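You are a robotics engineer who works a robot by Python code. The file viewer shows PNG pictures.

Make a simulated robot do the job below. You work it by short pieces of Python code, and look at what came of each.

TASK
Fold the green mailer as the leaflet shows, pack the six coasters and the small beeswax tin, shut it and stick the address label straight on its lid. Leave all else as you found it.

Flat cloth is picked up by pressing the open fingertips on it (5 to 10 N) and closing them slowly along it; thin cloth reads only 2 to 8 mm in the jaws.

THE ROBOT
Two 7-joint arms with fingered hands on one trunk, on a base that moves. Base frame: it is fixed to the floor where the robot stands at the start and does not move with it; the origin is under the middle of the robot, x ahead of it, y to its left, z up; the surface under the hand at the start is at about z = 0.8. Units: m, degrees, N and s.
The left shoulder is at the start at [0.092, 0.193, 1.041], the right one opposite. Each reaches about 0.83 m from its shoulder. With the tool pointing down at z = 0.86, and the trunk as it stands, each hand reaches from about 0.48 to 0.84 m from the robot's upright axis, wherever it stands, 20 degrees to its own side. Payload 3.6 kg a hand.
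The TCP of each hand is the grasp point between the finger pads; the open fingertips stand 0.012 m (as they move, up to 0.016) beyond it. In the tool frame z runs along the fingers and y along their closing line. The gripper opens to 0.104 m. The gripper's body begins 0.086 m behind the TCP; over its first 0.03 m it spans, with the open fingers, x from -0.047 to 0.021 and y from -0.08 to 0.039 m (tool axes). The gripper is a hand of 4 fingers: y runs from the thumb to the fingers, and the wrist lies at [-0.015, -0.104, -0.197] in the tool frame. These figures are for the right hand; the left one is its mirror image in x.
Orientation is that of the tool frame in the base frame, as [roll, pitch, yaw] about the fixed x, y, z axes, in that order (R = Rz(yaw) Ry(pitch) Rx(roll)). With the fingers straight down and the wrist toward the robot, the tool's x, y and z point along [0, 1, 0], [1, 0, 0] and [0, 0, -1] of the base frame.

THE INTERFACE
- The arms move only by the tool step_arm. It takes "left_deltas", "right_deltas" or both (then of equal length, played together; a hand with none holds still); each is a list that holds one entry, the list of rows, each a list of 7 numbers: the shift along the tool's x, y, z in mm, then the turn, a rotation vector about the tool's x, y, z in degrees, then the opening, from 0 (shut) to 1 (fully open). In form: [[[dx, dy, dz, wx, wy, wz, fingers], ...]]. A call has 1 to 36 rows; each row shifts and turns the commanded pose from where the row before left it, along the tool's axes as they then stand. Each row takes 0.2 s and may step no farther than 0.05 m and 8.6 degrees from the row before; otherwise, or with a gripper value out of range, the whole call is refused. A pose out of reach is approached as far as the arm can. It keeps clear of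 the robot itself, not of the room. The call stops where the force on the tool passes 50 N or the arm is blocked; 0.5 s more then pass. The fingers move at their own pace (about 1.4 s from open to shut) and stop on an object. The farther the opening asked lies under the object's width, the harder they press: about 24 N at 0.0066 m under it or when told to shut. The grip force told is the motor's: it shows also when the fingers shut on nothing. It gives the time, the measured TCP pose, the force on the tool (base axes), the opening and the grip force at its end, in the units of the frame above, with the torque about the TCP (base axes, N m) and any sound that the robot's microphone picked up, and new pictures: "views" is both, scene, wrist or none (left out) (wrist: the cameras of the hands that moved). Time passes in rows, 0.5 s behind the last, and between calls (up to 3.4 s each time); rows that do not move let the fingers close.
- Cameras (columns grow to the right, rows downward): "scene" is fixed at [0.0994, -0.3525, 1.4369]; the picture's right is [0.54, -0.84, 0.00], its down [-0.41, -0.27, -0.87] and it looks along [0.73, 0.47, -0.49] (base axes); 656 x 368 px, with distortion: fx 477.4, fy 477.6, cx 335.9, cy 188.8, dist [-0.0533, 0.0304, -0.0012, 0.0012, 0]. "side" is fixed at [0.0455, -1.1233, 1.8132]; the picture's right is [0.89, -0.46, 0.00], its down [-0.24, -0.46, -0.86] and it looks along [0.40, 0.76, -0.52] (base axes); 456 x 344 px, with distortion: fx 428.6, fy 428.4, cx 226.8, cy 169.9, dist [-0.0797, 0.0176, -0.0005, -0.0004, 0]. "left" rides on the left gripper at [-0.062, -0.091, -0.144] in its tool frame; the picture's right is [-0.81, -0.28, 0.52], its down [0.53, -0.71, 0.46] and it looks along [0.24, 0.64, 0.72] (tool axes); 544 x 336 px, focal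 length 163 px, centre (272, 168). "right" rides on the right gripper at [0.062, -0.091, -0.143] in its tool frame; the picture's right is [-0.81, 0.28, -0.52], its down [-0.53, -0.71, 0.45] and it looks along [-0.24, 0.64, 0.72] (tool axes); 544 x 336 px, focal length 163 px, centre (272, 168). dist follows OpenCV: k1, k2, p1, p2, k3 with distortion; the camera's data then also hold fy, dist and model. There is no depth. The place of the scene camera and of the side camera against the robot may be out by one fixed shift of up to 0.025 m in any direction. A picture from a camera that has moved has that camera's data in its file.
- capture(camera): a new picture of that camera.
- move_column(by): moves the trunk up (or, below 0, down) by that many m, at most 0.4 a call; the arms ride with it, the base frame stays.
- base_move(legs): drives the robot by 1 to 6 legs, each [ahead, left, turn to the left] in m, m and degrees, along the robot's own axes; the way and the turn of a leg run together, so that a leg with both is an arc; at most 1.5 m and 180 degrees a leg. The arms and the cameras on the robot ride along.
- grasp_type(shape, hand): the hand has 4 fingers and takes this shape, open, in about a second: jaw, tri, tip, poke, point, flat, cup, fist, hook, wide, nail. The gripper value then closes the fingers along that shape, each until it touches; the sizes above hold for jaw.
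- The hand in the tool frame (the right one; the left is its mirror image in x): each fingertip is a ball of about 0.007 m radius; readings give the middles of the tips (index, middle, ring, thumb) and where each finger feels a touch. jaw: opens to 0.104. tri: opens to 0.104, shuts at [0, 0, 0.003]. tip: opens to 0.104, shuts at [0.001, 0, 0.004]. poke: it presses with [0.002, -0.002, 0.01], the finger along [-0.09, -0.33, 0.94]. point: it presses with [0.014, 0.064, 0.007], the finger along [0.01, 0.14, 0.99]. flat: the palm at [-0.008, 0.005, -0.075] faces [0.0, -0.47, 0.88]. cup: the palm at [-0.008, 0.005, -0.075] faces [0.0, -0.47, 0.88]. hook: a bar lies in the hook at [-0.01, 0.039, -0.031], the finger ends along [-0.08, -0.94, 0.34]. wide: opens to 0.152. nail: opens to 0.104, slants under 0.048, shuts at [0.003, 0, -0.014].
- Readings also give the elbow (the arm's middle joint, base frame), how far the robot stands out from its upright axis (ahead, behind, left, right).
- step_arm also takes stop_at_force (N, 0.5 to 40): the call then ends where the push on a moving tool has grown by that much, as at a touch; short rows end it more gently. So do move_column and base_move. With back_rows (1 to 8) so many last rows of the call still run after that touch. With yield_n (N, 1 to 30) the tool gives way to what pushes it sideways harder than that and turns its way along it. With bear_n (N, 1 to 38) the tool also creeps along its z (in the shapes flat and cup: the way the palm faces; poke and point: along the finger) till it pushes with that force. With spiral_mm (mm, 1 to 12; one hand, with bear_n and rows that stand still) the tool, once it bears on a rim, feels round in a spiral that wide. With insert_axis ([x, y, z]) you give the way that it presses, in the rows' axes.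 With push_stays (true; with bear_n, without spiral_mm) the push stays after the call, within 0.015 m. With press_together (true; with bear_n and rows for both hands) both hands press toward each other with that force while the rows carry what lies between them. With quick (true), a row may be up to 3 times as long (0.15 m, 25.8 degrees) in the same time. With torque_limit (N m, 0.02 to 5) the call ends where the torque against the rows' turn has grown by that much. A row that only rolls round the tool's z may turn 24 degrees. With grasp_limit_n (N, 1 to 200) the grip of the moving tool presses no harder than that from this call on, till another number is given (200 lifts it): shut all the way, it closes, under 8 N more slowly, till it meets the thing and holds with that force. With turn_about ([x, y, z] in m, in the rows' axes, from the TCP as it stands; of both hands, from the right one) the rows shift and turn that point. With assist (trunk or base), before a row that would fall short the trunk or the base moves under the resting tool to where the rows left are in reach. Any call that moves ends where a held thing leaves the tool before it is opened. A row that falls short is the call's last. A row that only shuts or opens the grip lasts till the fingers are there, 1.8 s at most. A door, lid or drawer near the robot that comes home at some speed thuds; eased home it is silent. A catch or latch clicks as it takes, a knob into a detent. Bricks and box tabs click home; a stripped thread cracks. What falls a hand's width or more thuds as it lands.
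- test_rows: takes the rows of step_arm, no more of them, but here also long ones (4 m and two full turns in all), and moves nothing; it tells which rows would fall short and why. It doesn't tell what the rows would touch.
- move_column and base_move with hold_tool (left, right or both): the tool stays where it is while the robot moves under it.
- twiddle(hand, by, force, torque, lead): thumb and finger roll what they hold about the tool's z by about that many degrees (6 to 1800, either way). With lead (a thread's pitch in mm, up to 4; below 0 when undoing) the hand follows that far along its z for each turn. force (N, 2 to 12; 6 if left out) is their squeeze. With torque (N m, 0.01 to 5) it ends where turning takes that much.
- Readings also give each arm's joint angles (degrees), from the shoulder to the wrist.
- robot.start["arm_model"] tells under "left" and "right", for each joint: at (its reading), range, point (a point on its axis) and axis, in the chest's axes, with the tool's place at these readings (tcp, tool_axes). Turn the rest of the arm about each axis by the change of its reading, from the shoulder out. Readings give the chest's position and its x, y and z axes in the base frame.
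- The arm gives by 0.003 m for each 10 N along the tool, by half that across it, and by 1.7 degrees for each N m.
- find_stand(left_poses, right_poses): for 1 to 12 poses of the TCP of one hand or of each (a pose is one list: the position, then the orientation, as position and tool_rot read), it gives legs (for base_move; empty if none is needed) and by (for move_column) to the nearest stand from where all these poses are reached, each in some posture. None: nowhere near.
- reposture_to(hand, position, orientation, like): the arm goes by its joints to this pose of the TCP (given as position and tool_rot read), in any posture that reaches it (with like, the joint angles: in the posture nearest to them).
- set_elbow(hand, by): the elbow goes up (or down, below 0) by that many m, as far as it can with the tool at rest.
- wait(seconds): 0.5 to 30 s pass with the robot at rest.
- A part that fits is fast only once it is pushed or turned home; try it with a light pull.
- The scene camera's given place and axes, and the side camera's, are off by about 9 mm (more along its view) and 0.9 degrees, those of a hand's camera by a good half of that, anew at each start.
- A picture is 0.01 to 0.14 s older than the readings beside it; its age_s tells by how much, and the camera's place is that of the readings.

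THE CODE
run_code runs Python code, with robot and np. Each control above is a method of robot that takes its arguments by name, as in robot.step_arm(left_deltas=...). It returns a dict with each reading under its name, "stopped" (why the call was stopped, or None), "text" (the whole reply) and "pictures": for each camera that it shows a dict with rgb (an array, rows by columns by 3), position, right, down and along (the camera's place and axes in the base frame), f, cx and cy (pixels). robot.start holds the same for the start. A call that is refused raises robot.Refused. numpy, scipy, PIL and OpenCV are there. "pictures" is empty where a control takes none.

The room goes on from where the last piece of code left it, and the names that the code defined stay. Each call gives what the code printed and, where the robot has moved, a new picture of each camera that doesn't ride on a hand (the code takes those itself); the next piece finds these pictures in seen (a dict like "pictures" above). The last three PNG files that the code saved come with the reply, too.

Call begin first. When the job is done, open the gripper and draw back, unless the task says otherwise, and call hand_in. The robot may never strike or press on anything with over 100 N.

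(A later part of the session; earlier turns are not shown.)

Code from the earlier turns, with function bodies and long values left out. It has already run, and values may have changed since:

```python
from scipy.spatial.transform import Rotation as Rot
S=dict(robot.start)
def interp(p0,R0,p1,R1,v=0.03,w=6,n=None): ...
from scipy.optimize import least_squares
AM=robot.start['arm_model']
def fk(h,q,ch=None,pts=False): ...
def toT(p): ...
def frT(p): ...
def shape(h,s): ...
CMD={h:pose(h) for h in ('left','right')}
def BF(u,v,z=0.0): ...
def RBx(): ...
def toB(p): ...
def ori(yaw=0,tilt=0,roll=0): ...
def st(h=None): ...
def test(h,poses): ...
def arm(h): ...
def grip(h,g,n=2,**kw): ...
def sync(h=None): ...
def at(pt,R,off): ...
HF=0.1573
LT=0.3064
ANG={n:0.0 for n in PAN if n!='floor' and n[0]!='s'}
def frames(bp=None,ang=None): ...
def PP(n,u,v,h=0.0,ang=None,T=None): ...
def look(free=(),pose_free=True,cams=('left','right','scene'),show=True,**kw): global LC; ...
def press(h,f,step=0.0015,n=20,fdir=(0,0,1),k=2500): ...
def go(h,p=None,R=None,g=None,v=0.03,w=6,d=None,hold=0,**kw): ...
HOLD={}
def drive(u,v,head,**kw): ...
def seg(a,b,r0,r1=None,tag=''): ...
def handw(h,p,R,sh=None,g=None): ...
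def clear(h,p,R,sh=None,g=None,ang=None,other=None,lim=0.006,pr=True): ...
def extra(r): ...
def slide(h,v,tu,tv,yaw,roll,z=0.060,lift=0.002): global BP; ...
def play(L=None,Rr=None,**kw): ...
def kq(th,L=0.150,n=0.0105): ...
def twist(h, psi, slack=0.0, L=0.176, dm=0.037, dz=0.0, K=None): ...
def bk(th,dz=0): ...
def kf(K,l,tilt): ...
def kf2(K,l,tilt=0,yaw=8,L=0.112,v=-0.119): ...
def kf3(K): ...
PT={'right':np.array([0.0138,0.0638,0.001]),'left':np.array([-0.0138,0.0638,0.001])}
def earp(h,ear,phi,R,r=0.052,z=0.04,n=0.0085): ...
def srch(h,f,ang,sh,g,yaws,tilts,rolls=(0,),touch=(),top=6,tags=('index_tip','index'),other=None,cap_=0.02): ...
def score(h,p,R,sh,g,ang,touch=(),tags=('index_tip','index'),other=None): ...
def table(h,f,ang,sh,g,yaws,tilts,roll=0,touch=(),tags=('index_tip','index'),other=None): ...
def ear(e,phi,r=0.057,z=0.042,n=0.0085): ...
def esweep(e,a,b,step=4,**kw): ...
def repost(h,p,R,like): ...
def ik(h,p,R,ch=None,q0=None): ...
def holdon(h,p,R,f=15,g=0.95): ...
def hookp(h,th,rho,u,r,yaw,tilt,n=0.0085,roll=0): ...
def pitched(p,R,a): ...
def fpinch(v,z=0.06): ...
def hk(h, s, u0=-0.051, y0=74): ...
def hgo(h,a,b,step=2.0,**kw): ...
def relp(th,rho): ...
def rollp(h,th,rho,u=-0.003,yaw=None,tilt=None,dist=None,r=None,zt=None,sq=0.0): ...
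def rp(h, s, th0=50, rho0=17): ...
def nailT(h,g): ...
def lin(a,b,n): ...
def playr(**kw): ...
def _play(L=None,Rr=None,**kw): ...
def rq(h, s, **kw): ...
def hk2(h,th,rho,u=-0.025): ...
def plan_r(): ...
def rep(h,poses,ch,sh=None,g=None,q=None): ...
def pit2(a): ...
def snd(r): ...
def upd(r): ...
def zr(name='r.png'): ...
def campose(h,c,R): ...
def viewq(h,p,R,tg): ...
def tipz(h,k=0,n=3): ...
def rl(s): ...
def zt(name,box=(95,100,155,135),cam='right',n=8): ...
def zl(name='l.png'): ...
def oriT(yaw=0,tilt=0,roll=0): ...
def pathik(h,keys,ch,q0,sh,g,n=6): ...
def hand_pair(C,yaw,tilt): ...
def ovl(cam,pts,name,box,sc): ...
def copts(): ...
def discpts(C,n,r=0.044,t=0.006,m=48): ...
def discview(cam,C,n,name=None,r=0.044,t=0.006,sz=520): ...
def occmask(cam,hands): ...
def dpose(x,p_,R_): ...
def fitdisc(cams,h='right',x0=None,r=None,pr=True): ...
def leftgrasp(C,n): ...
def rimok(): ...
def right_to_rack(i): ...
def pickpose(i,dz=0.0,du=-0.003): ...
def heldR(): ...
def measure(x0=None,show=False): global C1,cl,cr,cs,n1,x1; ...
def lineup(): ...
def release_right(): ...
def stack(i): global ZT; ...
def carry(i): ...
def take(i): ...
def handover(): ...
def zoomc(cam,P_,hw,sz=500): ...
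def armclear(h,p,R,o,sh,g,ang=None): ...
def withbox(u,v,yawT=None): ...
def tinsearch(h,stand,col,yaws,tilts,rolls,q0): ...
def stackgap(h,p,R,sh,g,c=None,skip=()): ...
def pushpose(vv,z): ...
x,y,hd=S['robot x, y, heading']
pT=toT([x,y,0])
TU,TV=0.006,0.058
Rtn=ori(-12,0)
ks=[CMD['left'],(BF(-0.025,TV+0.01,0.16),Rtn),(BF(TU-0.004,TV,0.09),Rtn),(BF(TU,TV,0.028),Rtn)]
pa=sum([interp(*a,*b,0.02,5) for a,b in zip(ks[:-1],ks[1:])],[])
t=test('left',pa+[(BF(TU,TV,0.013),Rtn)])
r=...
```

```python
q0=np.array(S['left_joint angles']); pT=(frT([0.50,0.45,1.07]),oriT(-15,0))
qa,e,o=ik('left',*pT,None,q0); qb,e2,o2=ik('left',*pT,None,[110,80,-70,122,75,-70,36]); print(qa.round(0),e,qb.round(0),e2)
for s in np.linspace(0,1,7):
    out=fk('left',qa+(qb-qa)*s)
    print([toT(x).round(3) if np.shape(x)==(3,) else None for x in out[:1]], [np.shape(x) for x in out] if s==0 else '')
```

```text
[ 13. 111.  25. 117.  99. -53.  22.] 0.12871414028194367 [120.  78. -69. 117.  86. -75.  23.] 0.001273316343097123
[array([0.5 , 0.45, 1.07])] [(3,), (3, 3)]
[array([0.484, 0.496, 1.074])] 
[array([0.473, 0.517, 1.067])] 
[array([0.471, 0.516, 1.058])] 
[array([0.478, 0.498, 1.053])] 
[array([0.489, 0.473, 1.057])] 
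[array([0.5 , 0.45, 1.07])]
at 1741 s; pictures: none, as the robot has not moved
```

```python
go('left',*pT,v=0.02); arm('left')
repost('left',*pT,qb); st('left')
ks=[CMD['left'],(BF(-0.03,TV+0.02,0.17),Rtn),(BF(TU-0.004,TV,0.09),Rtn),(BF(TU,TV,0.028),Rtn)]
pa=sum([interp(*a,*b,0.02,5) for a,b in zip(ks[:-1],ks[1:])],[]); t=test('left',pa+[(BF(TU,TV,0.013),Rtn)]); print(t)
if 'every' in t and S.get('left_touch'):
    play(L=pa+[pa[-1]]); st('left'); arm('left')
    r=go('left',BF(TU,TV,0.011),v=0.002,stop_at_force=2.2); st('left')
    HOLD['left']=False; go('left',d=[0,0,0.0005]); grip('left',0.6,n=4); st('left')
    go('left',BF(TU-0.004,TV,0.06),v=0.012); go('left',BF(-0.04,TV+0.02,0.19),v=0.022,hold=1); arm('left')
    look([],True)
```

```text
left q [-46.7, 100.9, 95.8, 117.2, 87.6, -71.7, 22.9] elbowT [0.165 0.636 1.179]
Traceback (most recent call last):
  File "code222", line 2, in <module>
    repost('left',*pT,qb); st('left')
    ~~~~~~^^^^^^^^^^^^^^^
  File "code96", line 2, in repost
    r=upd(robot.reposture_to(hand=h,position=[float(x) for x in p],orientation=[float(x) for x in Rot.from_matrix(R).as_euler('xyz',degrees=True)],like=[float(x) for x in like])); extra(r); sync(); arm(h); return r
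          ~~~~~~~~~~~~~~~~~~^^^^^^^^^^^^^^^^^^^^^^^^^^^^^^^^^^^^^^^^^^^^^^^^^^^^^^^^^^^^^^^^^^^^^^^^^^^^^^^^^^^^^^^^^^^^^^^^^^^^^^^^^^^^^^^^^^^^^^^^^^^^^^^^^^^^^^^^^^^^^^^^^^^^^
Refused: it found no way there; nothing moved
at 1743 s; pictures: scene, side
```

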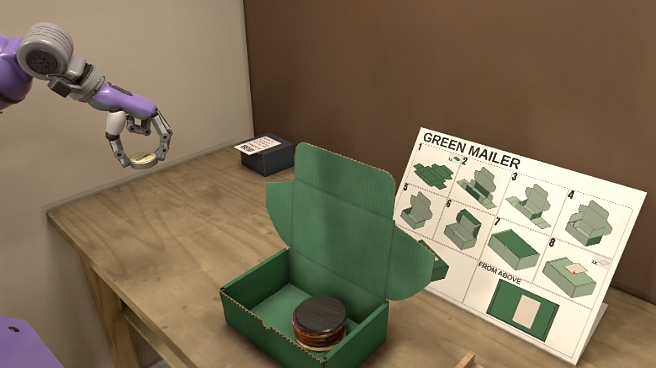

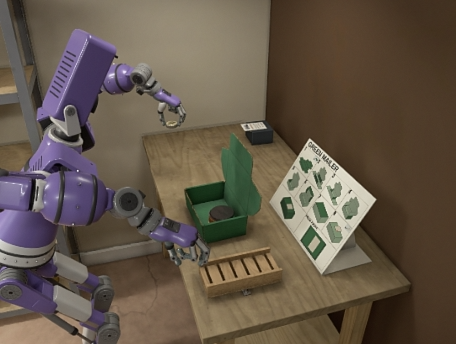

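```python
print(AM['left']['range'])
def ik_q1(h,p,R,q1,q0):
    def res(x):
        pp,RR=fk(h,np.r_[q1,x]); return np.r_[(pp-p)*1000,Rot.from_matrix(R.T@RR).as_rotvec()*300]
    s=least_squares(res,q0[1:]); return np.r_[q1,s.x],np.abs(s.fun).max()
q=np.array(S['left_joint angles']); chain=[]
for q1 in np.arange(-45,125,15):
    q,e=ik_q1('left',*pT,q1,q); chain.append(q); print(q.round(0),round(e,1),toT(fk('left',q,pts=True)[2][3]).round(2))
```

```text
[[-66.0, 170.0], [-23.0, 147.0], [-147.0, 147.0], [2.0, 144.0], [-164.0, 164.0], [-115.0, 115.0], [-172.0, 172.0]]
[-45. 101.  94. 117.  88. -72.  23.] 0.0 [0.17 0.64 1.18]
[-30. 101.  77. 117.  90. -69.  23.] 0.0 [0.16 0.64 1.2 ]
[-15. 102.  60. 117.  91. -65.  23.] 0.0 [0.16 0.63 1.21]
[  0. 105.  43. 117.  94. -60.  23.] 0.0 [0.15 0.63 1.23]
[ 15. 113.  22. 117. 101. -50.  21.] 0.0 [0.14 0.62 1.28]
[ 30. 124.  -0. 121. 111. -36.  15.] 16.8 [0.11 0.59 1.33]
[ 45.  96.  -0. 124.  91. -60.  20.] 29.2 [0.1  0.64 1.19]
[ 60.  67.  -0. 123.  76. -89.  17.] 20.6 [0.17 0.62 1.06]
[  75.   39.    4.  117.   57. -119.    8.] 0.0 [0.28 0.54 1.01]
[  90.   -5.   33.  117.  -13. -141.  -52.] 0.0 [0.38 0.33 1.03]
[ 105.  -21.   52.  117.  -46. -129.  -81.] 0.0 [0.39 0.26 1.1 ]
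[ 120.  -28.   69.  117.  -61. -115.  -92.] 0.0 [0.39 0.22 1.17]
at 1743 s; pictures: none, as the robot has not moved
```

```python
q=qb.copy(); chain2=[]
for q1 in np.arange(120,35,-10):
    q,e=ik_q1('left',*pT,q1,q); chain2.append(q); print(q.round(0),round(e,1),toT(fk('left',q,pts=True)[2][3]).round(2))
def jpath(qa,qb):
    o=[fk('left',qa+(qb-qa)*s,pts=True) for s in np.linspace(0,1,11)]; P_=toT(np.array([x[0] for x in o])); E_=toT(np.array([x[2][3] for x in o]))
    print(' tool min',P_.min(0).round(2),'max',P_.max(0).round(2),'elbow min',E_.min(0).round(2),'max',E_.max(0).round(2))
jpath(np.array(S['left_joint angles']),qb); jpath(chain[3],qb); jpath(chain[4],qb)
```

```text
[120.  78. -69. 117.  86. -75.  23.] 0.0 [0.17 0.64 1.17]
[110.  77. -58. 117.  85. -77.  22.] 0.0 [0.18 0.63 1.16]
[100.  75. -46. 117.  83. -81.  22.] 0.0 [0.18 0.63 1.14]
[ 90.  72. -33. 117.  81. -85.  21.] 0.0 [0.19 0.63 1.12]
[ 80.  64. -18. 117.  76. -94.  20.] 0.0 [0.21 0.61 1.09]
[  70.   51.   -0.  119.   67. -107.   14.] 8.9 [0.24 0.58 1.03]
[ 60.  67.  -0. 123.  76. -89.  17.] 20.6 [0.17 0.62 1.06]
[ 50.  85.  -0. 124.  86. -70.  20.] 27.0 [0.12 0.64 1.14]
[ 40. 106.  -0. 124.  97. -51.  20.] 28.5 [0.1  0.63 1.25]
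 tool min [0.47 0.45 1.06] max [0.5  0.52 1.08] elbow min [0.11 0.64 1.15] max [0.17 0.65 1.19]
 tool min [0.47 0.45 1.06] max [0.5  0.51 1.07] elbow min [0.1  0.63 1.15] max [0.17 0.65 1.23]
 tool min [0.47 0.45 1.05] max [0.5  0.52 1.07] elbow min [0.09 0.62 1.16] max [0.17 0.65 1.28]
at 1743 s; pictures: none, as the robot has not moved
```

```python
done=False
for p,R in [pT,(frT([0.50,0.40,1.05]),oriT(-15,0)),(frT([0.53,0.50,1.05]),oriT(-15,0))]:
    for q1 in(90,80,105):
        qq,e,o=ik('left',p,R,None,chain2[3]); qq,e=ik_q1('left',p,R,q1,qq)
        if e>1: continue
        try:
            repost('left',p,R,qq); done=True; print('ok',toT(p),qq.round(0)); break
        except robot.Refused as ex: print('refused',toT(p).round(2),qq.round(0),ex)
    if done: break
st('left')
```

```text
left q [89.4, 71.3, -32.0, 116.9, 80.5, -86.3, 21.3] elbowT [0.199 0.628 1.121]
ok [0.5  0.45 1.07] [ 90.  72. -33. 117.  81. -85.  21.]
  L B [-0.0669  0.3197  0.2697] err mm [-0.1  0.8 -0.4] deg 0.1 F_B [ 0.8  0.2 -0.5] w 0.0424 gf 6.7 touch [[-0.008, 0.022, 0.0045], [0.0084, 0.0237, 0.005], None, [0.0008, -0.0251, 0.0038]]
at 1747 s; pictures: scene, side
```

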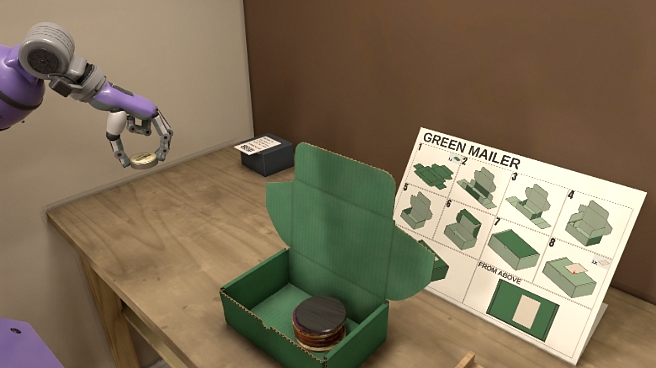

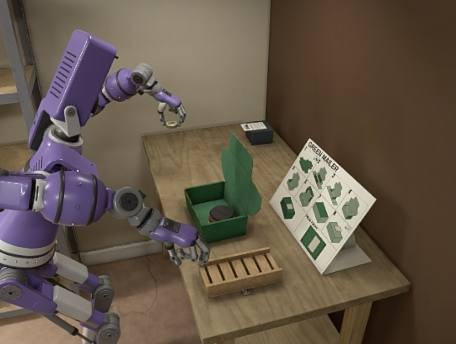

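```python
ks=[CMD['left'],(BF(-0.03,TV+0.02,0.17),Rtn),(BF(TU-0.004,TV,0.09),Rtn),(BF(TU,TV,0.028),Rtn)]
pa=sum([interp(*a,*b,0.02,5) for a,b in zip(ks[:-1],ks[1:])],[]); t=test('left',pa+[(BF(TU,TV,0.013),Rtn)]); print(t)
if 'every' in t and S.get('left_touch'):
    play(L=pa+[pa[-1]]); st('left'); arm('left')
    r=go('left',BF(TU,TV,0.011),v=0.002,stop_at_force=2.2); st('left')
    HOLD['left']=False; go('left',d=[0,0,0.0005]); grip('left',0.6,n=4); st('left')
    go('left',BF(TU-0.004,TV,0.06),v=0.012); go('left',BF(-0.04,TV+0.02,0.19),v=0.022,hold=1); arm('left')
    look([],True)
```

```text
every row is in reach
Traceback (most recent call last):
  File "code53", line 5, in envclear
    Pw,r,t=handw(h,p,R,sh,g); s=np.linspace(0,1,9)[:,None]; fa=o[3]+(o[5]-o[3])*s; rr=np.interp(s[:,0],[0,0.25,0.45,0.7,1],[0.06,0.045,0.062,0.066,0.05])
           ~~~~~^^^^^^^^^^^^
  File "code40", line 43, in handw
    A,t=handmodel(sh or S[h+'_shape'],GR[h] if g is None else g); P_=A[:,:3]*([1,1,1] if h=='right' else [-1,1,1])
        ~~~~~~~~~^^^^^^^^^^^^^^^^^^^^^^^^^^^^^^^^^^^^^^^^^^^^^^^
  File "code41", line 4, in handmodel
    A,t=_hm(sh,g); A=np.vstack([A,[[0.074,-0.102,-0.153,0.028]]]); t=np.append(t,'cam')
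        ~~~^^^^^^
  File "code40", line 26, in handmodel
    o+=curled(k,x) if (sh=='tip' and k!='i') or (sh=='tri' and k=='r') else chain([M[k],(x,w[1],-0.032),(x,w[2],z-0.012),(x,w[0],z)],0.008,t)
                                                                            ~~~~~^^^^^^^^^^^^^^^^^^^^^^^^^^^^^^^^^^^^^^^^^^^^^^^^^^^^^^^^^^^^
TypeError: 'list' object is not callable
at 1747 s; pictures: scene, side
```

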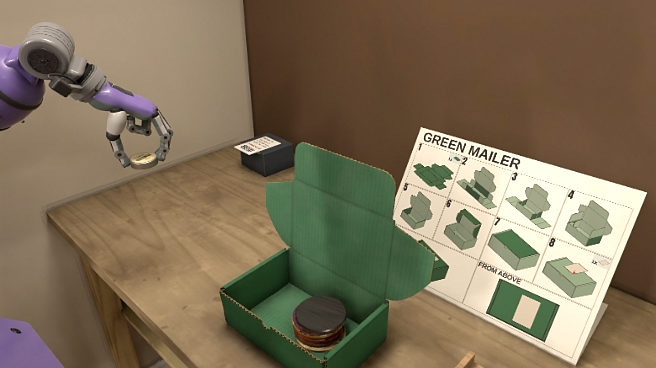

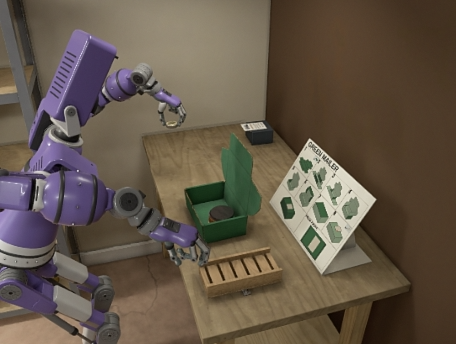

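```python
def chain(pts,r,tag): 
    o=[]
    for i in range(len(pts)-1): o+=seg(pts[i],pts[i+1],r,tag=tag)
    return o+[(*pts[-1],0.007,tag+'_tip')]
sync()
ks=[CMD['left'],(BF(-0.03,TV+0.02,0.17),Rtn),(BF(TU-0.004,TV,0.09),Rtn),(BF(TU,TV,0.028),Rtn)]
pa=sum([interp(*a,*b,0.02,5) for a,b in zip(ks[:-1],ks[1:])],[]); t=test('left',pa+[(BF(TU,TV,0.013),Rtn)]); print(t)
if 'every' in t and S.get('left_touch'):
    play(L=pa+[pa[-1]]); st('left'); arm('left')
    r=go('left',BF(TU,TV,0.011),v=0.002,stop_at_force=2.2); st('left')
    HOLD['left']=False; go('left',d=[0,0,0.0005]); grip('left',0.6,n=4); st('left')
    go('left',BF(TU-0.004,TV,0.06),v=0.012); go('left',BF(-0.04,TV+0.02,0.19),v=0.022,hold=1); arm('left')
    look([],True)
```

```text
every row is in reach
  L B [0.0069 0.0588 0.029 ] err mm [0.9 0.8 1. ] deg 0.5 F_B [-0.3 -0.1 -0.5] w 0.0424 gf 6.7 touch [[-0.0078, 0.0228, 0.0038], [0.0081, 0.0219, 0.005], None, [-0.0012, -0.0247, 0.0039]]
  left q [82.0, 27.7, -65.7, 101.3, 29.6, -77.2, 52.8] elbowT [0.328 0.463 0.993]
   TXT ["stopped in row 9 (left hand): the force on the tool changed by as much as was asked; the commanded pose now lies on the row's line, as far along as the tool got"]
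  STOPPED: stopped in row 9 (left hand): the force on the tool changed by as much as was asked; the commanded pose now lies on the row's line, as far a
  L B [0.0075 0.0574 0.016 ] err mm [ 0.5 -0.4  0.1] deg 0.5 F_B [-0.4  0.8  0.7] w 0.0426 gf 6.9 touch [[-0.0093, 0.0216, 0.004], [0.0072, 0.022, 0.0039], None, [0.0, -0.0263, 0.0033]]
  L B [0.0076 0.057  0.0161] err mm [ 0.7 -0.9 -0.2] deg 0.5 F_B [0.1 0.1 0.2] w 0.0612 gf 0.2 touch None
  left q [94.0, 31.1, -54.0, 119.0, 45.9, -100.6, 54.8] elbowT [0.351 0.483 1.051]
BP [0.598  0.0318] yaw -7.22 sd [0.2 0.2 0.1] {} n [245, 58, 277] med 0.50
at 1760 s; pictures: scene, side, l.png, r.png, s.png
```

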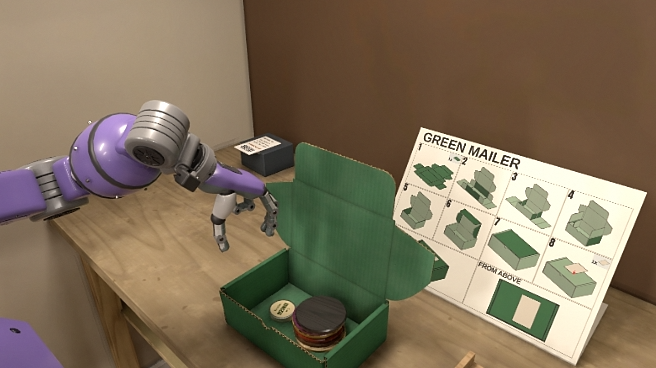

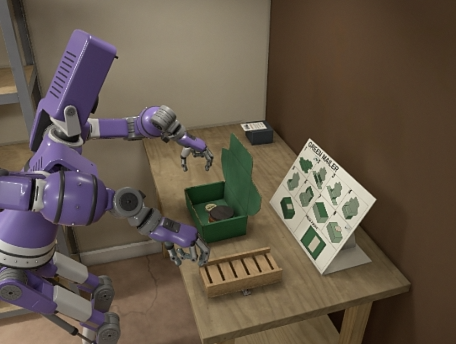

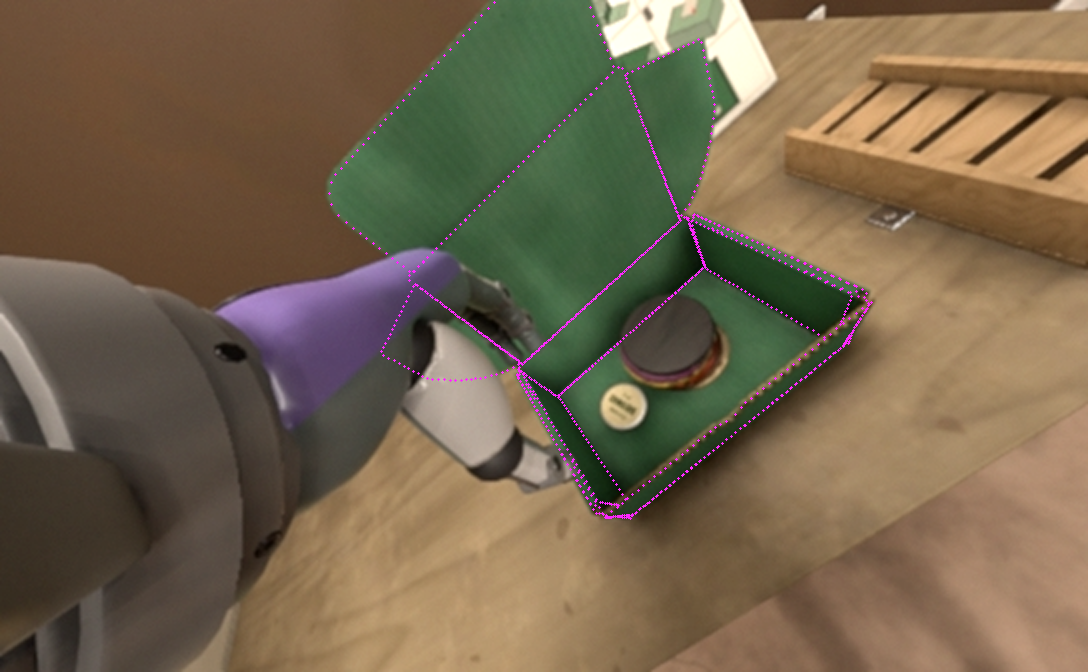

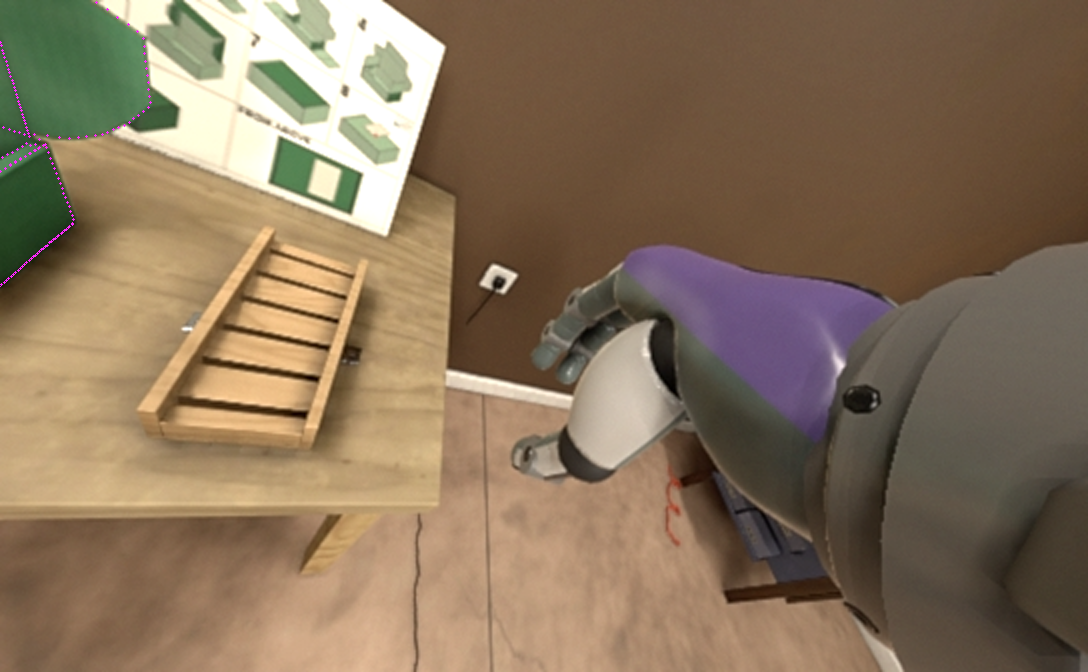

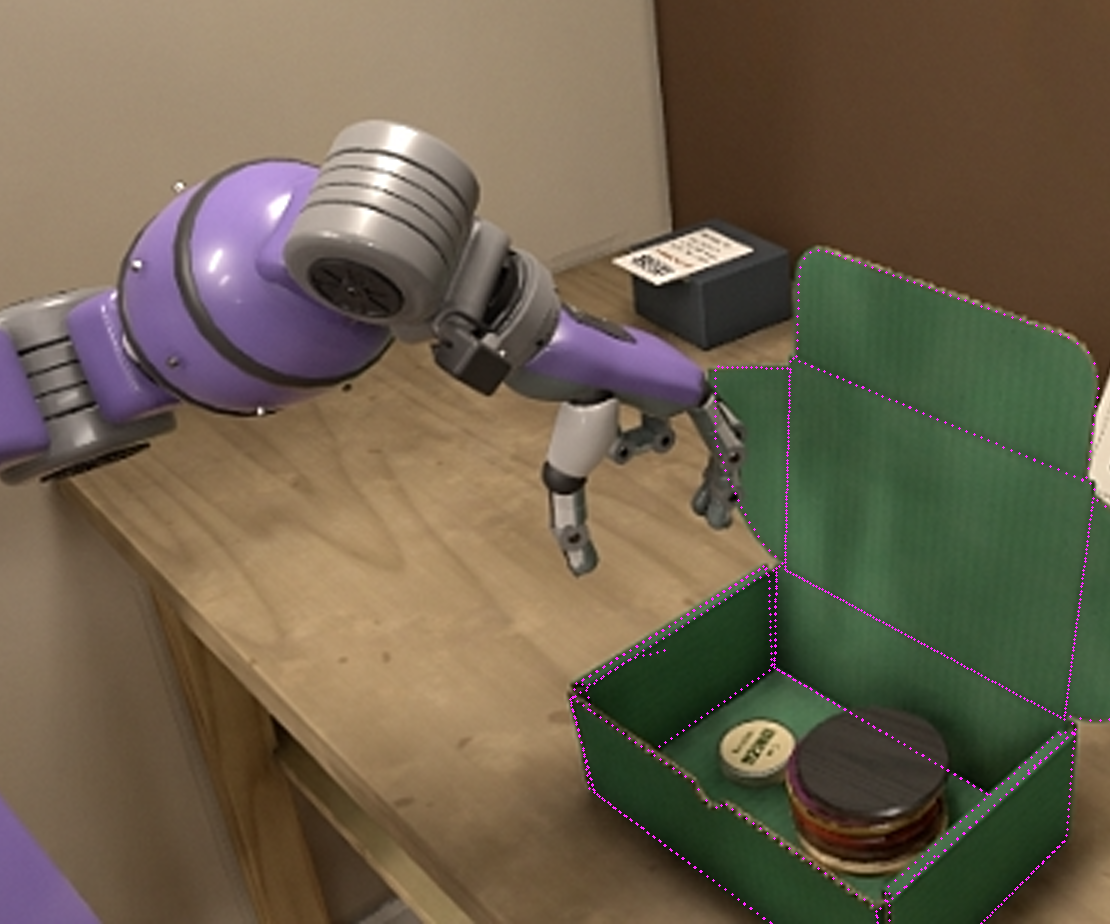

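```python
ANG.update(K=85,lid=0,dl=-4,dr=-7)
def lidpinch(slant,s=0.120,v=0.088,yaw=0,ang=None):
    T=frames(None,ang); Rl=T['lid'][0]; up=Rl@[1,0,0]; left=Rl@[0,1,0]; back=-(Rl@[0,0,1])
    z=-left*np.cos(np.radians(slant))-up*np.sin(np.radians(slant)); y=back; R=np.stack([np.cross(y,z),y,z],1)
    return at(PP('lid',HF+s,v,T=T),R,[0,0,0.003]),R
def tuckpush(th,R,v=0.07,lev=0.058,ang=None,off=0.0085):
    an=dict(ANG); an.update(ang or {}); an['tuck']=th
    return at(PP('tuck',LT+lev,v,-off,ang=an),R,PT['right']),R
for sl in(25,35,45):
    pA=lidpinch(sl); q,e,o=ik('left',*pA); print(sl,q.round(0),round(e),toT(o[3]).round(2),armclear('left',*pA,o,'jaw',0.3))
    for th in(0,95): clear('left',*pA,'jaw',0.03,ang={'tuck':th},lim=0.008)
pA=lidpinch(35); oth=handw('left',*pA,'jaw',0.03)
for yaw in(20,35):
  for tilt in(0,10):
    print('B',yaw,tilt)
    q=[115,60,-80,120,50,-60,60]
    for th in(0,30,60,95):
        k=tuckpush(th,ori(yaw,tilt)); q,e,o=ik('right',*k,None,q); print('  ',th,q.round(0),round(e),end=''); clear('right',*k,'point',1,ang={'tuck':th},other=oth,lim=0.012)
```

```text
25 [ 90.  43. -58.  85.  96. -36.  48.] 0 [0.31 0.54 1.05] ('dl', np.float64(0.0007180223857903428))
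    thumb/lid:-1 ring/lid:-1 index/lid:-1 ring_tip/lid:0 thumb_tip/lid:0 middle/lid:0 index_tip/lid:0 middle_tip/lid:0 palm/dl:1 ring/dl:2 thumb/dl:3 ring_tip/dl:3
    thumb/lid:-1 ring/lid:-1 index/lid:-1 ring_tip/lid:0 thumb_tip/lid:0 middle/lid:0 index_tip/lid:0 middle_tip/lid:0 palm/dl:1 ring/dl:2 thumb/dl:3 ring_tip/dl:3
35 [ 96.  43. -62.  85.  87. -43.  54.] 0 [0.32 0.53 1.07] ('lid', np.float64(0.012699999999999993))
    thumb/lid:-1 ring/lid:-1 index/lid:-1 ring_tip/lid:0 thumb_tip/lid:0 middle/lid:0 index_tip/lid:0 middle_tip/lid:0 ring/dl:0 ring_tip/dl:1 thumb/dl:4
    thumb/lid:-1 ring/lid:-1 index/lid:-1 ring_tip/lid:0 thumb_tip/lid:0 middle/lid:0 index_tip/lid:0 middle_tip/lid:0 ring/dl:0 ring_tip/dl:1 thumb/tuck:4 thumb/dl:4
45 [104.  42. -69.  86.  82. -48.  57.] 0 [0.33 0.53 1.1 ] ('lid', np.float64(0.01270000000000002))
    thumb/lid:-1 ring/lid:-1 index/lid:-1 ring/dl:-1 ring_tip/lid:0 thumb_tip/lid:0 middle/lid:0 index_tip/lid:0 middle_tip/lid:0 ring_tip/dl:0 thumb/dl:5 middle/dl:8
    thumb/lid:-1 ring/lid:-1 index/lid:-1 thumb/tuck:-1 ring/dl:-1 ring_tip/lid:0 thumb_tip/lid:0 middle/lid:0 index_tip/lid:0 middle_tip/lid:0 ring_tip/dl:0 thumb/dl:5 middle/dl:8
B 20 0
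   0 [127.  21. -78.  84.  71. -79.  43.] 0    index/tuck:-5 index_tip/tuck:0 curl/tuck:10
   30 [125.  23. -74.  92.  69. -83.  48.] 0    index_tip/tuck:0 index/tuck:0
   60 [123.  25. -74. 100.  67. -84.  53.] 0    index/tuck:0 index_tip/tuck:1
   95 [120.  27. -76. 106.  64. -84.  57.] 0    index/tuck:0 index_tip/tuck:1
B 20 10
   0 [123.  26. -78.  95.  60. -73.  51.] 0    index/tuck:-7 index_tip/tuck:0 curl/tuck:9
   30 [122.  28. -75. 103.  58. -77.  55.] 0    index_tip/tuck:0 index/tuck:0 curl/tuck:9
   60 [120.  30. -75. 110.  55. -79.  60.] 0    index/tuck:0 index_tip/tuck:1
   95 [116.  31. -77. 115.  51. -79.  63.] 0    index_tip/tuck:1 index/tuck:1
B 35 0
   0 [126.  23. -75.  79.  80. -73.  21.] 0    index/tuck:-4 index_tip/tuck:0 curl/tuck:7
   30 [125.  26. -75.  88.  78. -75.  27.] 0    index_tip/tuck:0 index/tuck:0
   60 [123.  29. -75.  96.  76. -75.  32.] 0    index/tuck:0 index_tip/tuck:1
   95 [120.  31. -76. 102.  72. -74.  36.] 0    index/tuck:0 index_tip/tuck:1
B 35 10
   0 [122.  30. -76.  90.  72. -63.  28.] 0    index/tuck:-7 index_tip/tuck:0 curl/tuck:1
   30 [121.  33. -75.  99.  70. -65.  33.] 0    index_tip/tuck:0 index/tuck:0 curl/tuck:5 thumb/tuck:12
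   60 [120.  35. -75. 106.  66. -66.  39.] 0    index/tuck:0 index_tip/tuck:1 curl/tuck:12
   95 [116.  37. -77. 111.  62. -65.  42.] 0    index_tip/tuck:1 index/tuck:1
at 1760 s; pictures: none, as the robot has not moved
```

```python
def checkpath(h,ks,sh,g,lim=0.012,other=None,ang=None,n=4):
    q=S[h+'_joint angles']
    for a,b in zip(ks[:-1],ks[1:]):
        for k in interp(*a,*b,n=n):
            q,e,o=ik(h,*k,None,q); m,d=armclear(h,*k,o,sh,g,ang); s=clear(h,*k,sh,g,ang=ang,other=other,lim=lim,pr=False)
            if e>1 or d<lim or s: print('   ',toB(k[0]).round(3),q.round(0),round(e),m,round(d,3),s[:150])
    pa=sum([interp(*a,*b,0.03,6) for a,b in zip(ks[:-1],ks[1:])],[])
    t=test(h,pa[:36]) if len(pa)<=36 else test(h,pa[::2]+[pa[-1]]); print('   ',t[:200]); return 'every' in t
def runpath(h,ks,v=0.025,w=6,hold=1,**kw):
    pa=sum([interp(*a,*b,v,w) for a,b in zip(ks[:-1],ks[1:])],[]); pa+=[pa[-1]]*hold
    return play(**{'L' if h=='left' else 'Rr':pa},**kw)
go('left',BF(-0.06,0.16,0.24),v=0.03); shape('left','jaw'); grip('left',0.33,3,grasp_limit_n=200)
pA=lidpinch(30); zA=pA[1][:,2]
ks=[CMD['left'],(pA[0]-zA*0.13+RBx()@[-0.08,0,0.01],pA[1]),(pA[0]-zA*0.13,pA[1]),(pA[0]-zA*0.04,pA[1])]
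if checkpath('left',ks+[pA],'jaw',0.33):
    runpath('left',ks[:3]); look(['lid','dl','dr'],True)
```

```text
[0.097 0.145 0.234] [110.  52. -81.  83. 117. -34.  38.] 0 dl 0.012 ring/dl:12
    [0.094 0.091 0.203] [108.  47. -83.  85. 106. -27.  48.] 0 dl 0.008 palm/dl:8
    every row is in reach
BP [0.5977 0.0316] yaw -7.61 sd [0.3 0.2 0.1] {'lid': '0.4~0.1', 'dl': '-0.5~0.9', 'dr': '-9.1~0.8'} n [283, 58, 275] med 0.58
at 1768 s; pictures: scene, side, l.png, r.png, s.png
```

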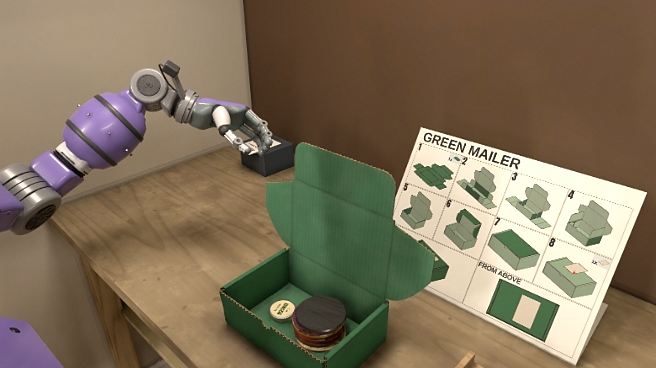

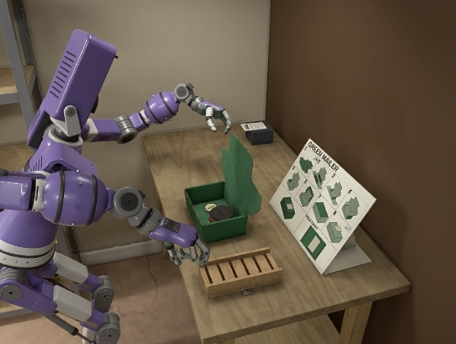

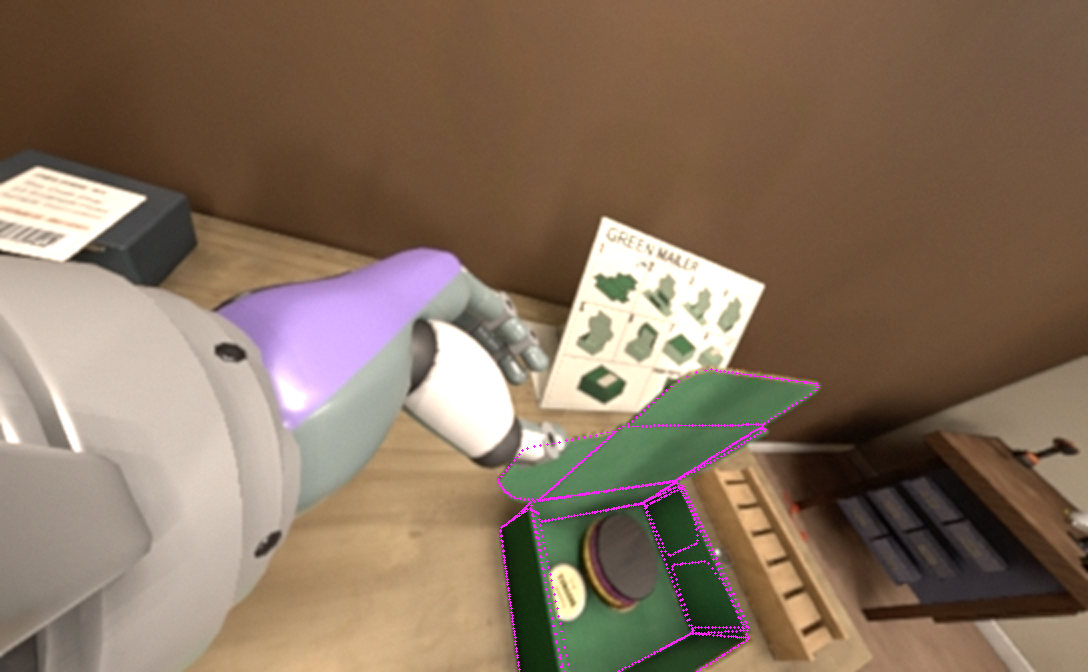

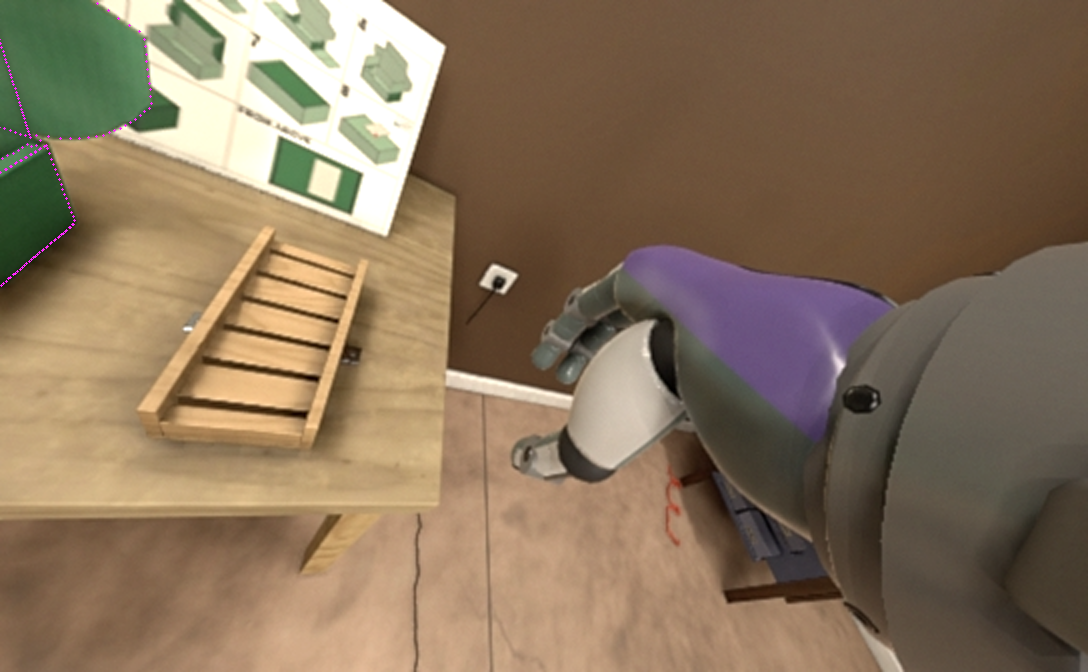

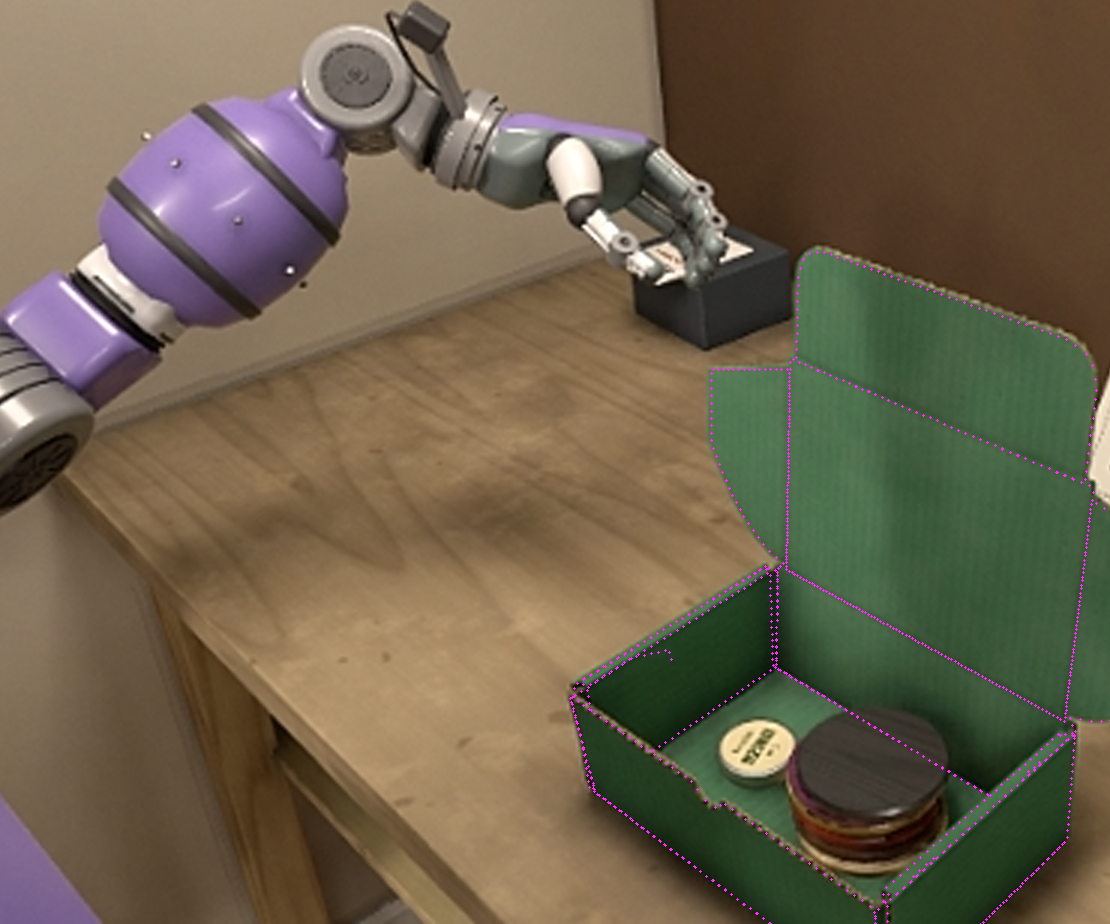

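```python
pA=lidpinch(30); zA=pA[1][:,2]
go('left',pA[0]-zA*0.05,pA[1],v=0.015)
r=go('left',*pA,v=0.008,hold=1,stop_at_force=3); st('left')
if not r['stopped']:
    grip('left',0.0,3,grasp_limit_n=200); go('left',hold=2); st('left'); HOLD['left']=True
    press('left',7,step=0.001)
shape('right','point')
Rb=ori(20,0); k0=tuckpush(0,Rb,v=0.065,off=0.022)
ks=[CMD['right'],(k0[0]+RBx()@[-0.10,-0.25,0.07],Rb),(k0[0]+[0,0,0.06],Rb),k0]
oth=handw('left',*CMD['left']); ok=checkpath('right',ks,'point',1,other=oth)
look(['lid','dl'],True)
```

```text
L B [0.0932 0.0917 0.2034] err mm [-0.1  1.1  0.2] deg 0.2 F_B [-0.1  1.   0.6] w 0.0334 gf 0.1 touch None
  L B [0.0933 0.0919 0.2032] err mm [0.1 1.3 0. ] deg 0.1 F_B [0.3 0.4 0. ] w 0.0001 gf 24.5 touch [[-0.0059, 0.0023, 0.0041], [0.0096, 0.0002, 0.004], [0.0267, -0.0006, 0.0006], [-0.0003, -0.0022, 0.0026]]
  L B [0.0934 0.0915 0.1999] err mm [0.1 0.9 2.8] deg 0.4 F_B [1.3 0.1 6.7] w 0.0001 gf 23.9 touch [[-0.005, 0.0024, 0.0036], [0.0098, -0.0007, 0.004], [0.027, -0.002, 0.0005], [-0.0001, -0.0012, 0.0027]]
    [0.067 0.03  0.303] [127.  19. -75.  79.  71. -80.  39.] 0 tuck 0.011 index/tuck:11
    [0.067 0.03  0.288] [126.  20. -76.  80.  69. -79.  40.] 0 tuck 0.006 thumb/tuck:6 curl/tuck:6 thumb_tip/tuck:7 index/tuck:8
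    every row is in reach
BP [0.5919 0.0288] yaw -4.98 sd [0.3 0.2 0.1] {'lid': '-4.2~0.2', 'dl': '0.3~0.8'} n [234, 60, 262] med 0.49
at 1781 s; pictures: scene, side, l.png, r.png, s.png
```

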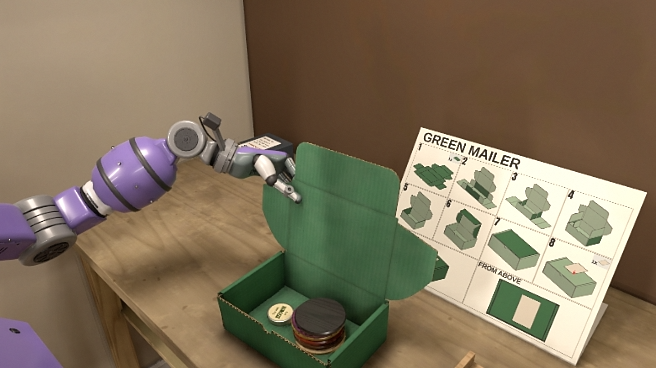

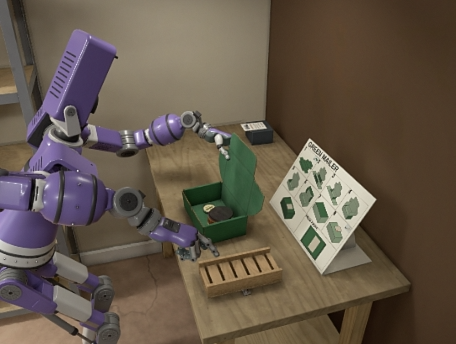

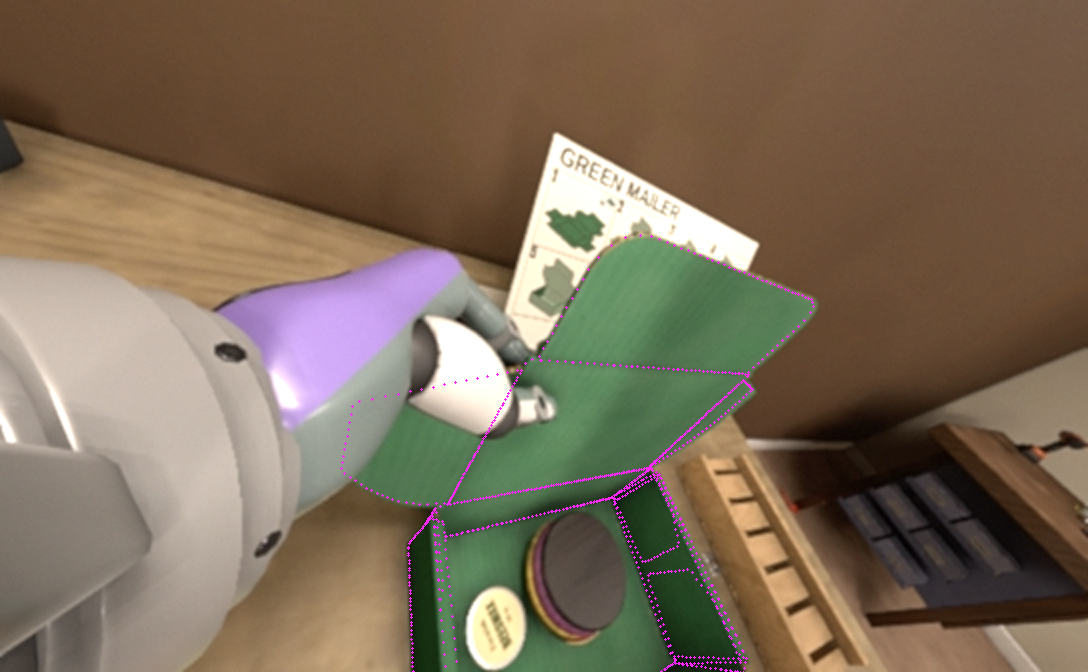

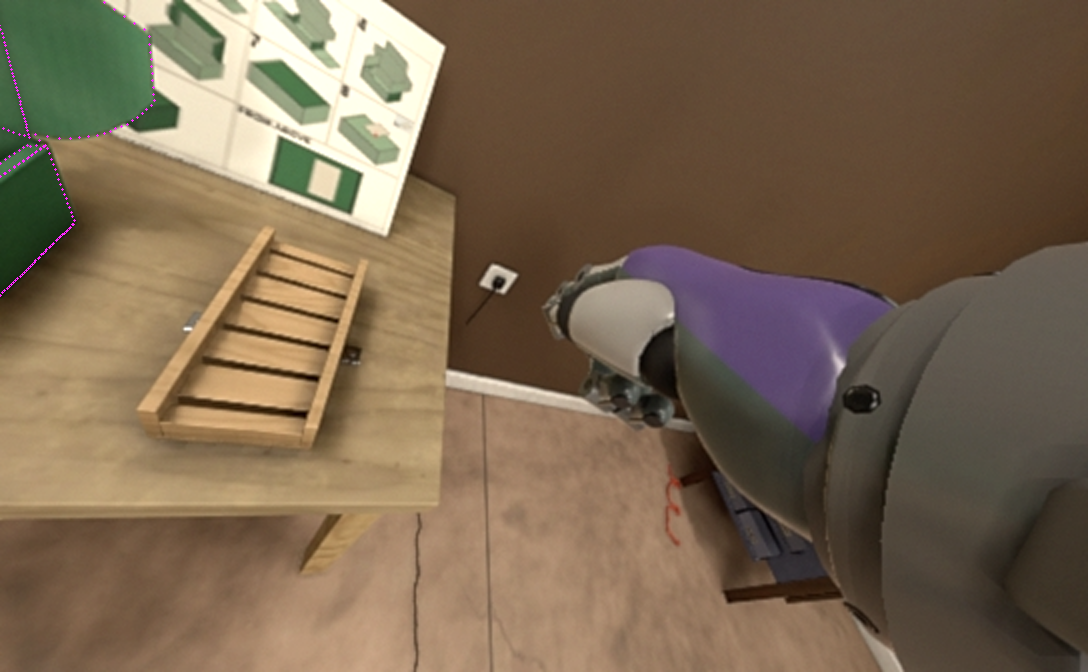

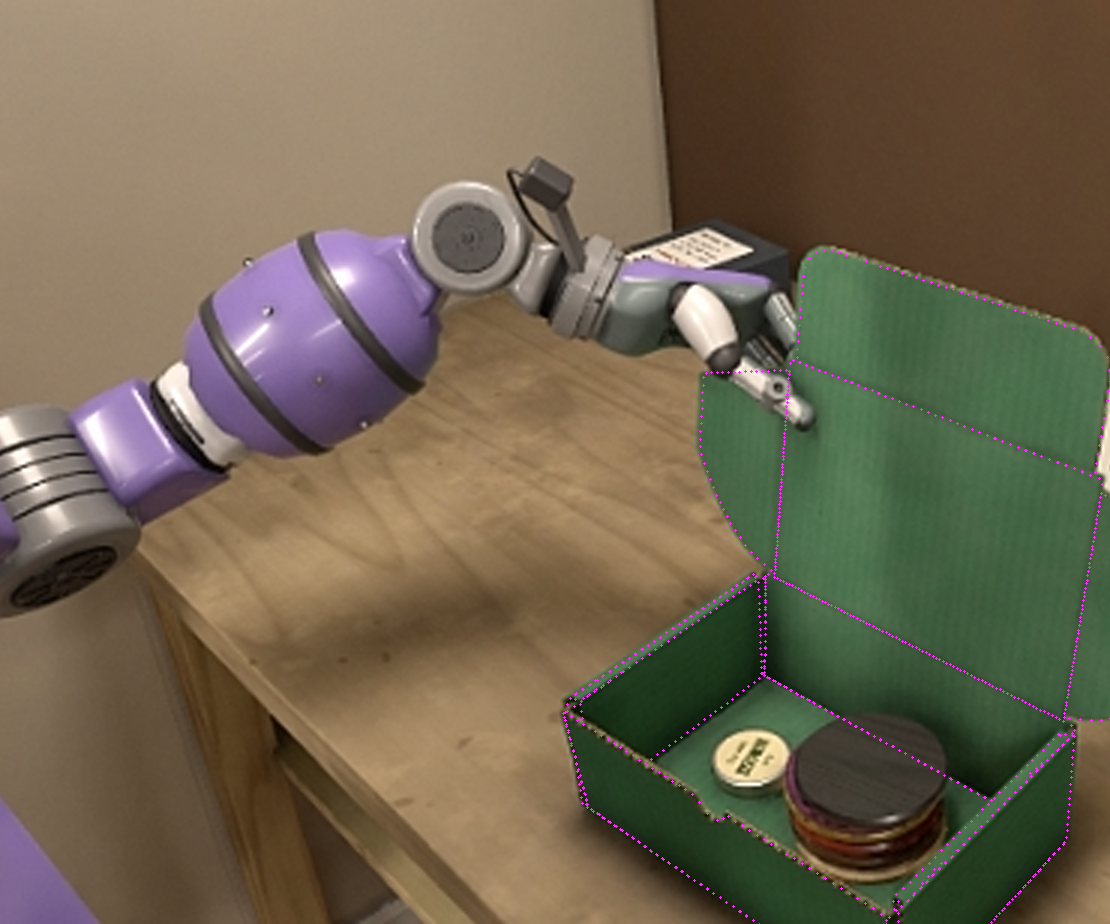

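```python
Rb=ori(20,0); k0=tuckpush(0,Rb,v=0.065,lev=0.060,off=0.022)
ks=[CMD['right'],(k0[0]+RBx()@[-0.10,-0.25,0.07],Rb),(k0[0]+[0,0,0.05],Rb)]
runpath('right',ks,v=0.03); r=go('right',*k0,v=0.008,hold=1); st()
pa=interp(*CMD['right'],*tuckpush(0,Rb,v=0.065,lev=0.060),0.004,3)+[tuckpush(th,Rb,v=0.065,lev=0.060) for th in np.arange(3,51,3)]
play(Rr=pa+[pa[-1]]*3); st()
ANG['tuck']=48; look(['lid','tuck'],True)
```

```text
L B [0.1028 0.0902 0.2001] err mm [-0.1  0.6  3. ] deg 0.6 F_B [ 0.7 -0.2  5. ] w 0.0001 gf 24.0 touch [[-0.0047, 0.0025, 0.0043], [0.0097, -0.0001, 0.0045], [0.0281, -0.0022, 0.0], [0.0001, -0.0025, 0.0028]]
  R B [0.0832 0.0318 0.2876] err mm [-0.2  1.6  1.6] deg 0.1 F_B [0.9 1.4 0.4] w 0.0 gf 0.1 touch None
  L B [0.1006 0.0906 0.2021] err mm [-2.3  1.1  5. ] deg 0.5 F_B [-5.1  0.8  7.6] w 0.0001 gf 24.4 touch [[-0.0075, -0.0005, 0.0035], [0.0103, -0.0013, 0.0043], [0.0277, -0.0019, 0.0007], [0.0008, -0.0035, 0.0038]]
  R B [0.0203 0.0302 0.284 ] err mm [-0.8 -0.   1.6] deg 0.4 F_B [4.  1.  2.2] w 0.0 gf 0.2 touch [[0.0147, 0.0575, 0.0036], None, None, None]
BP [0.5975 0.0262] yaw -4.89 sd [0.4 0.3 0.1] {'lid': '1.2~0.3', 'tuck': '36.6~0.7'} n [187, 164, 54] med 0.88
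at 1794 s; pictures: scene, side, l.png, r.png, s.png
```

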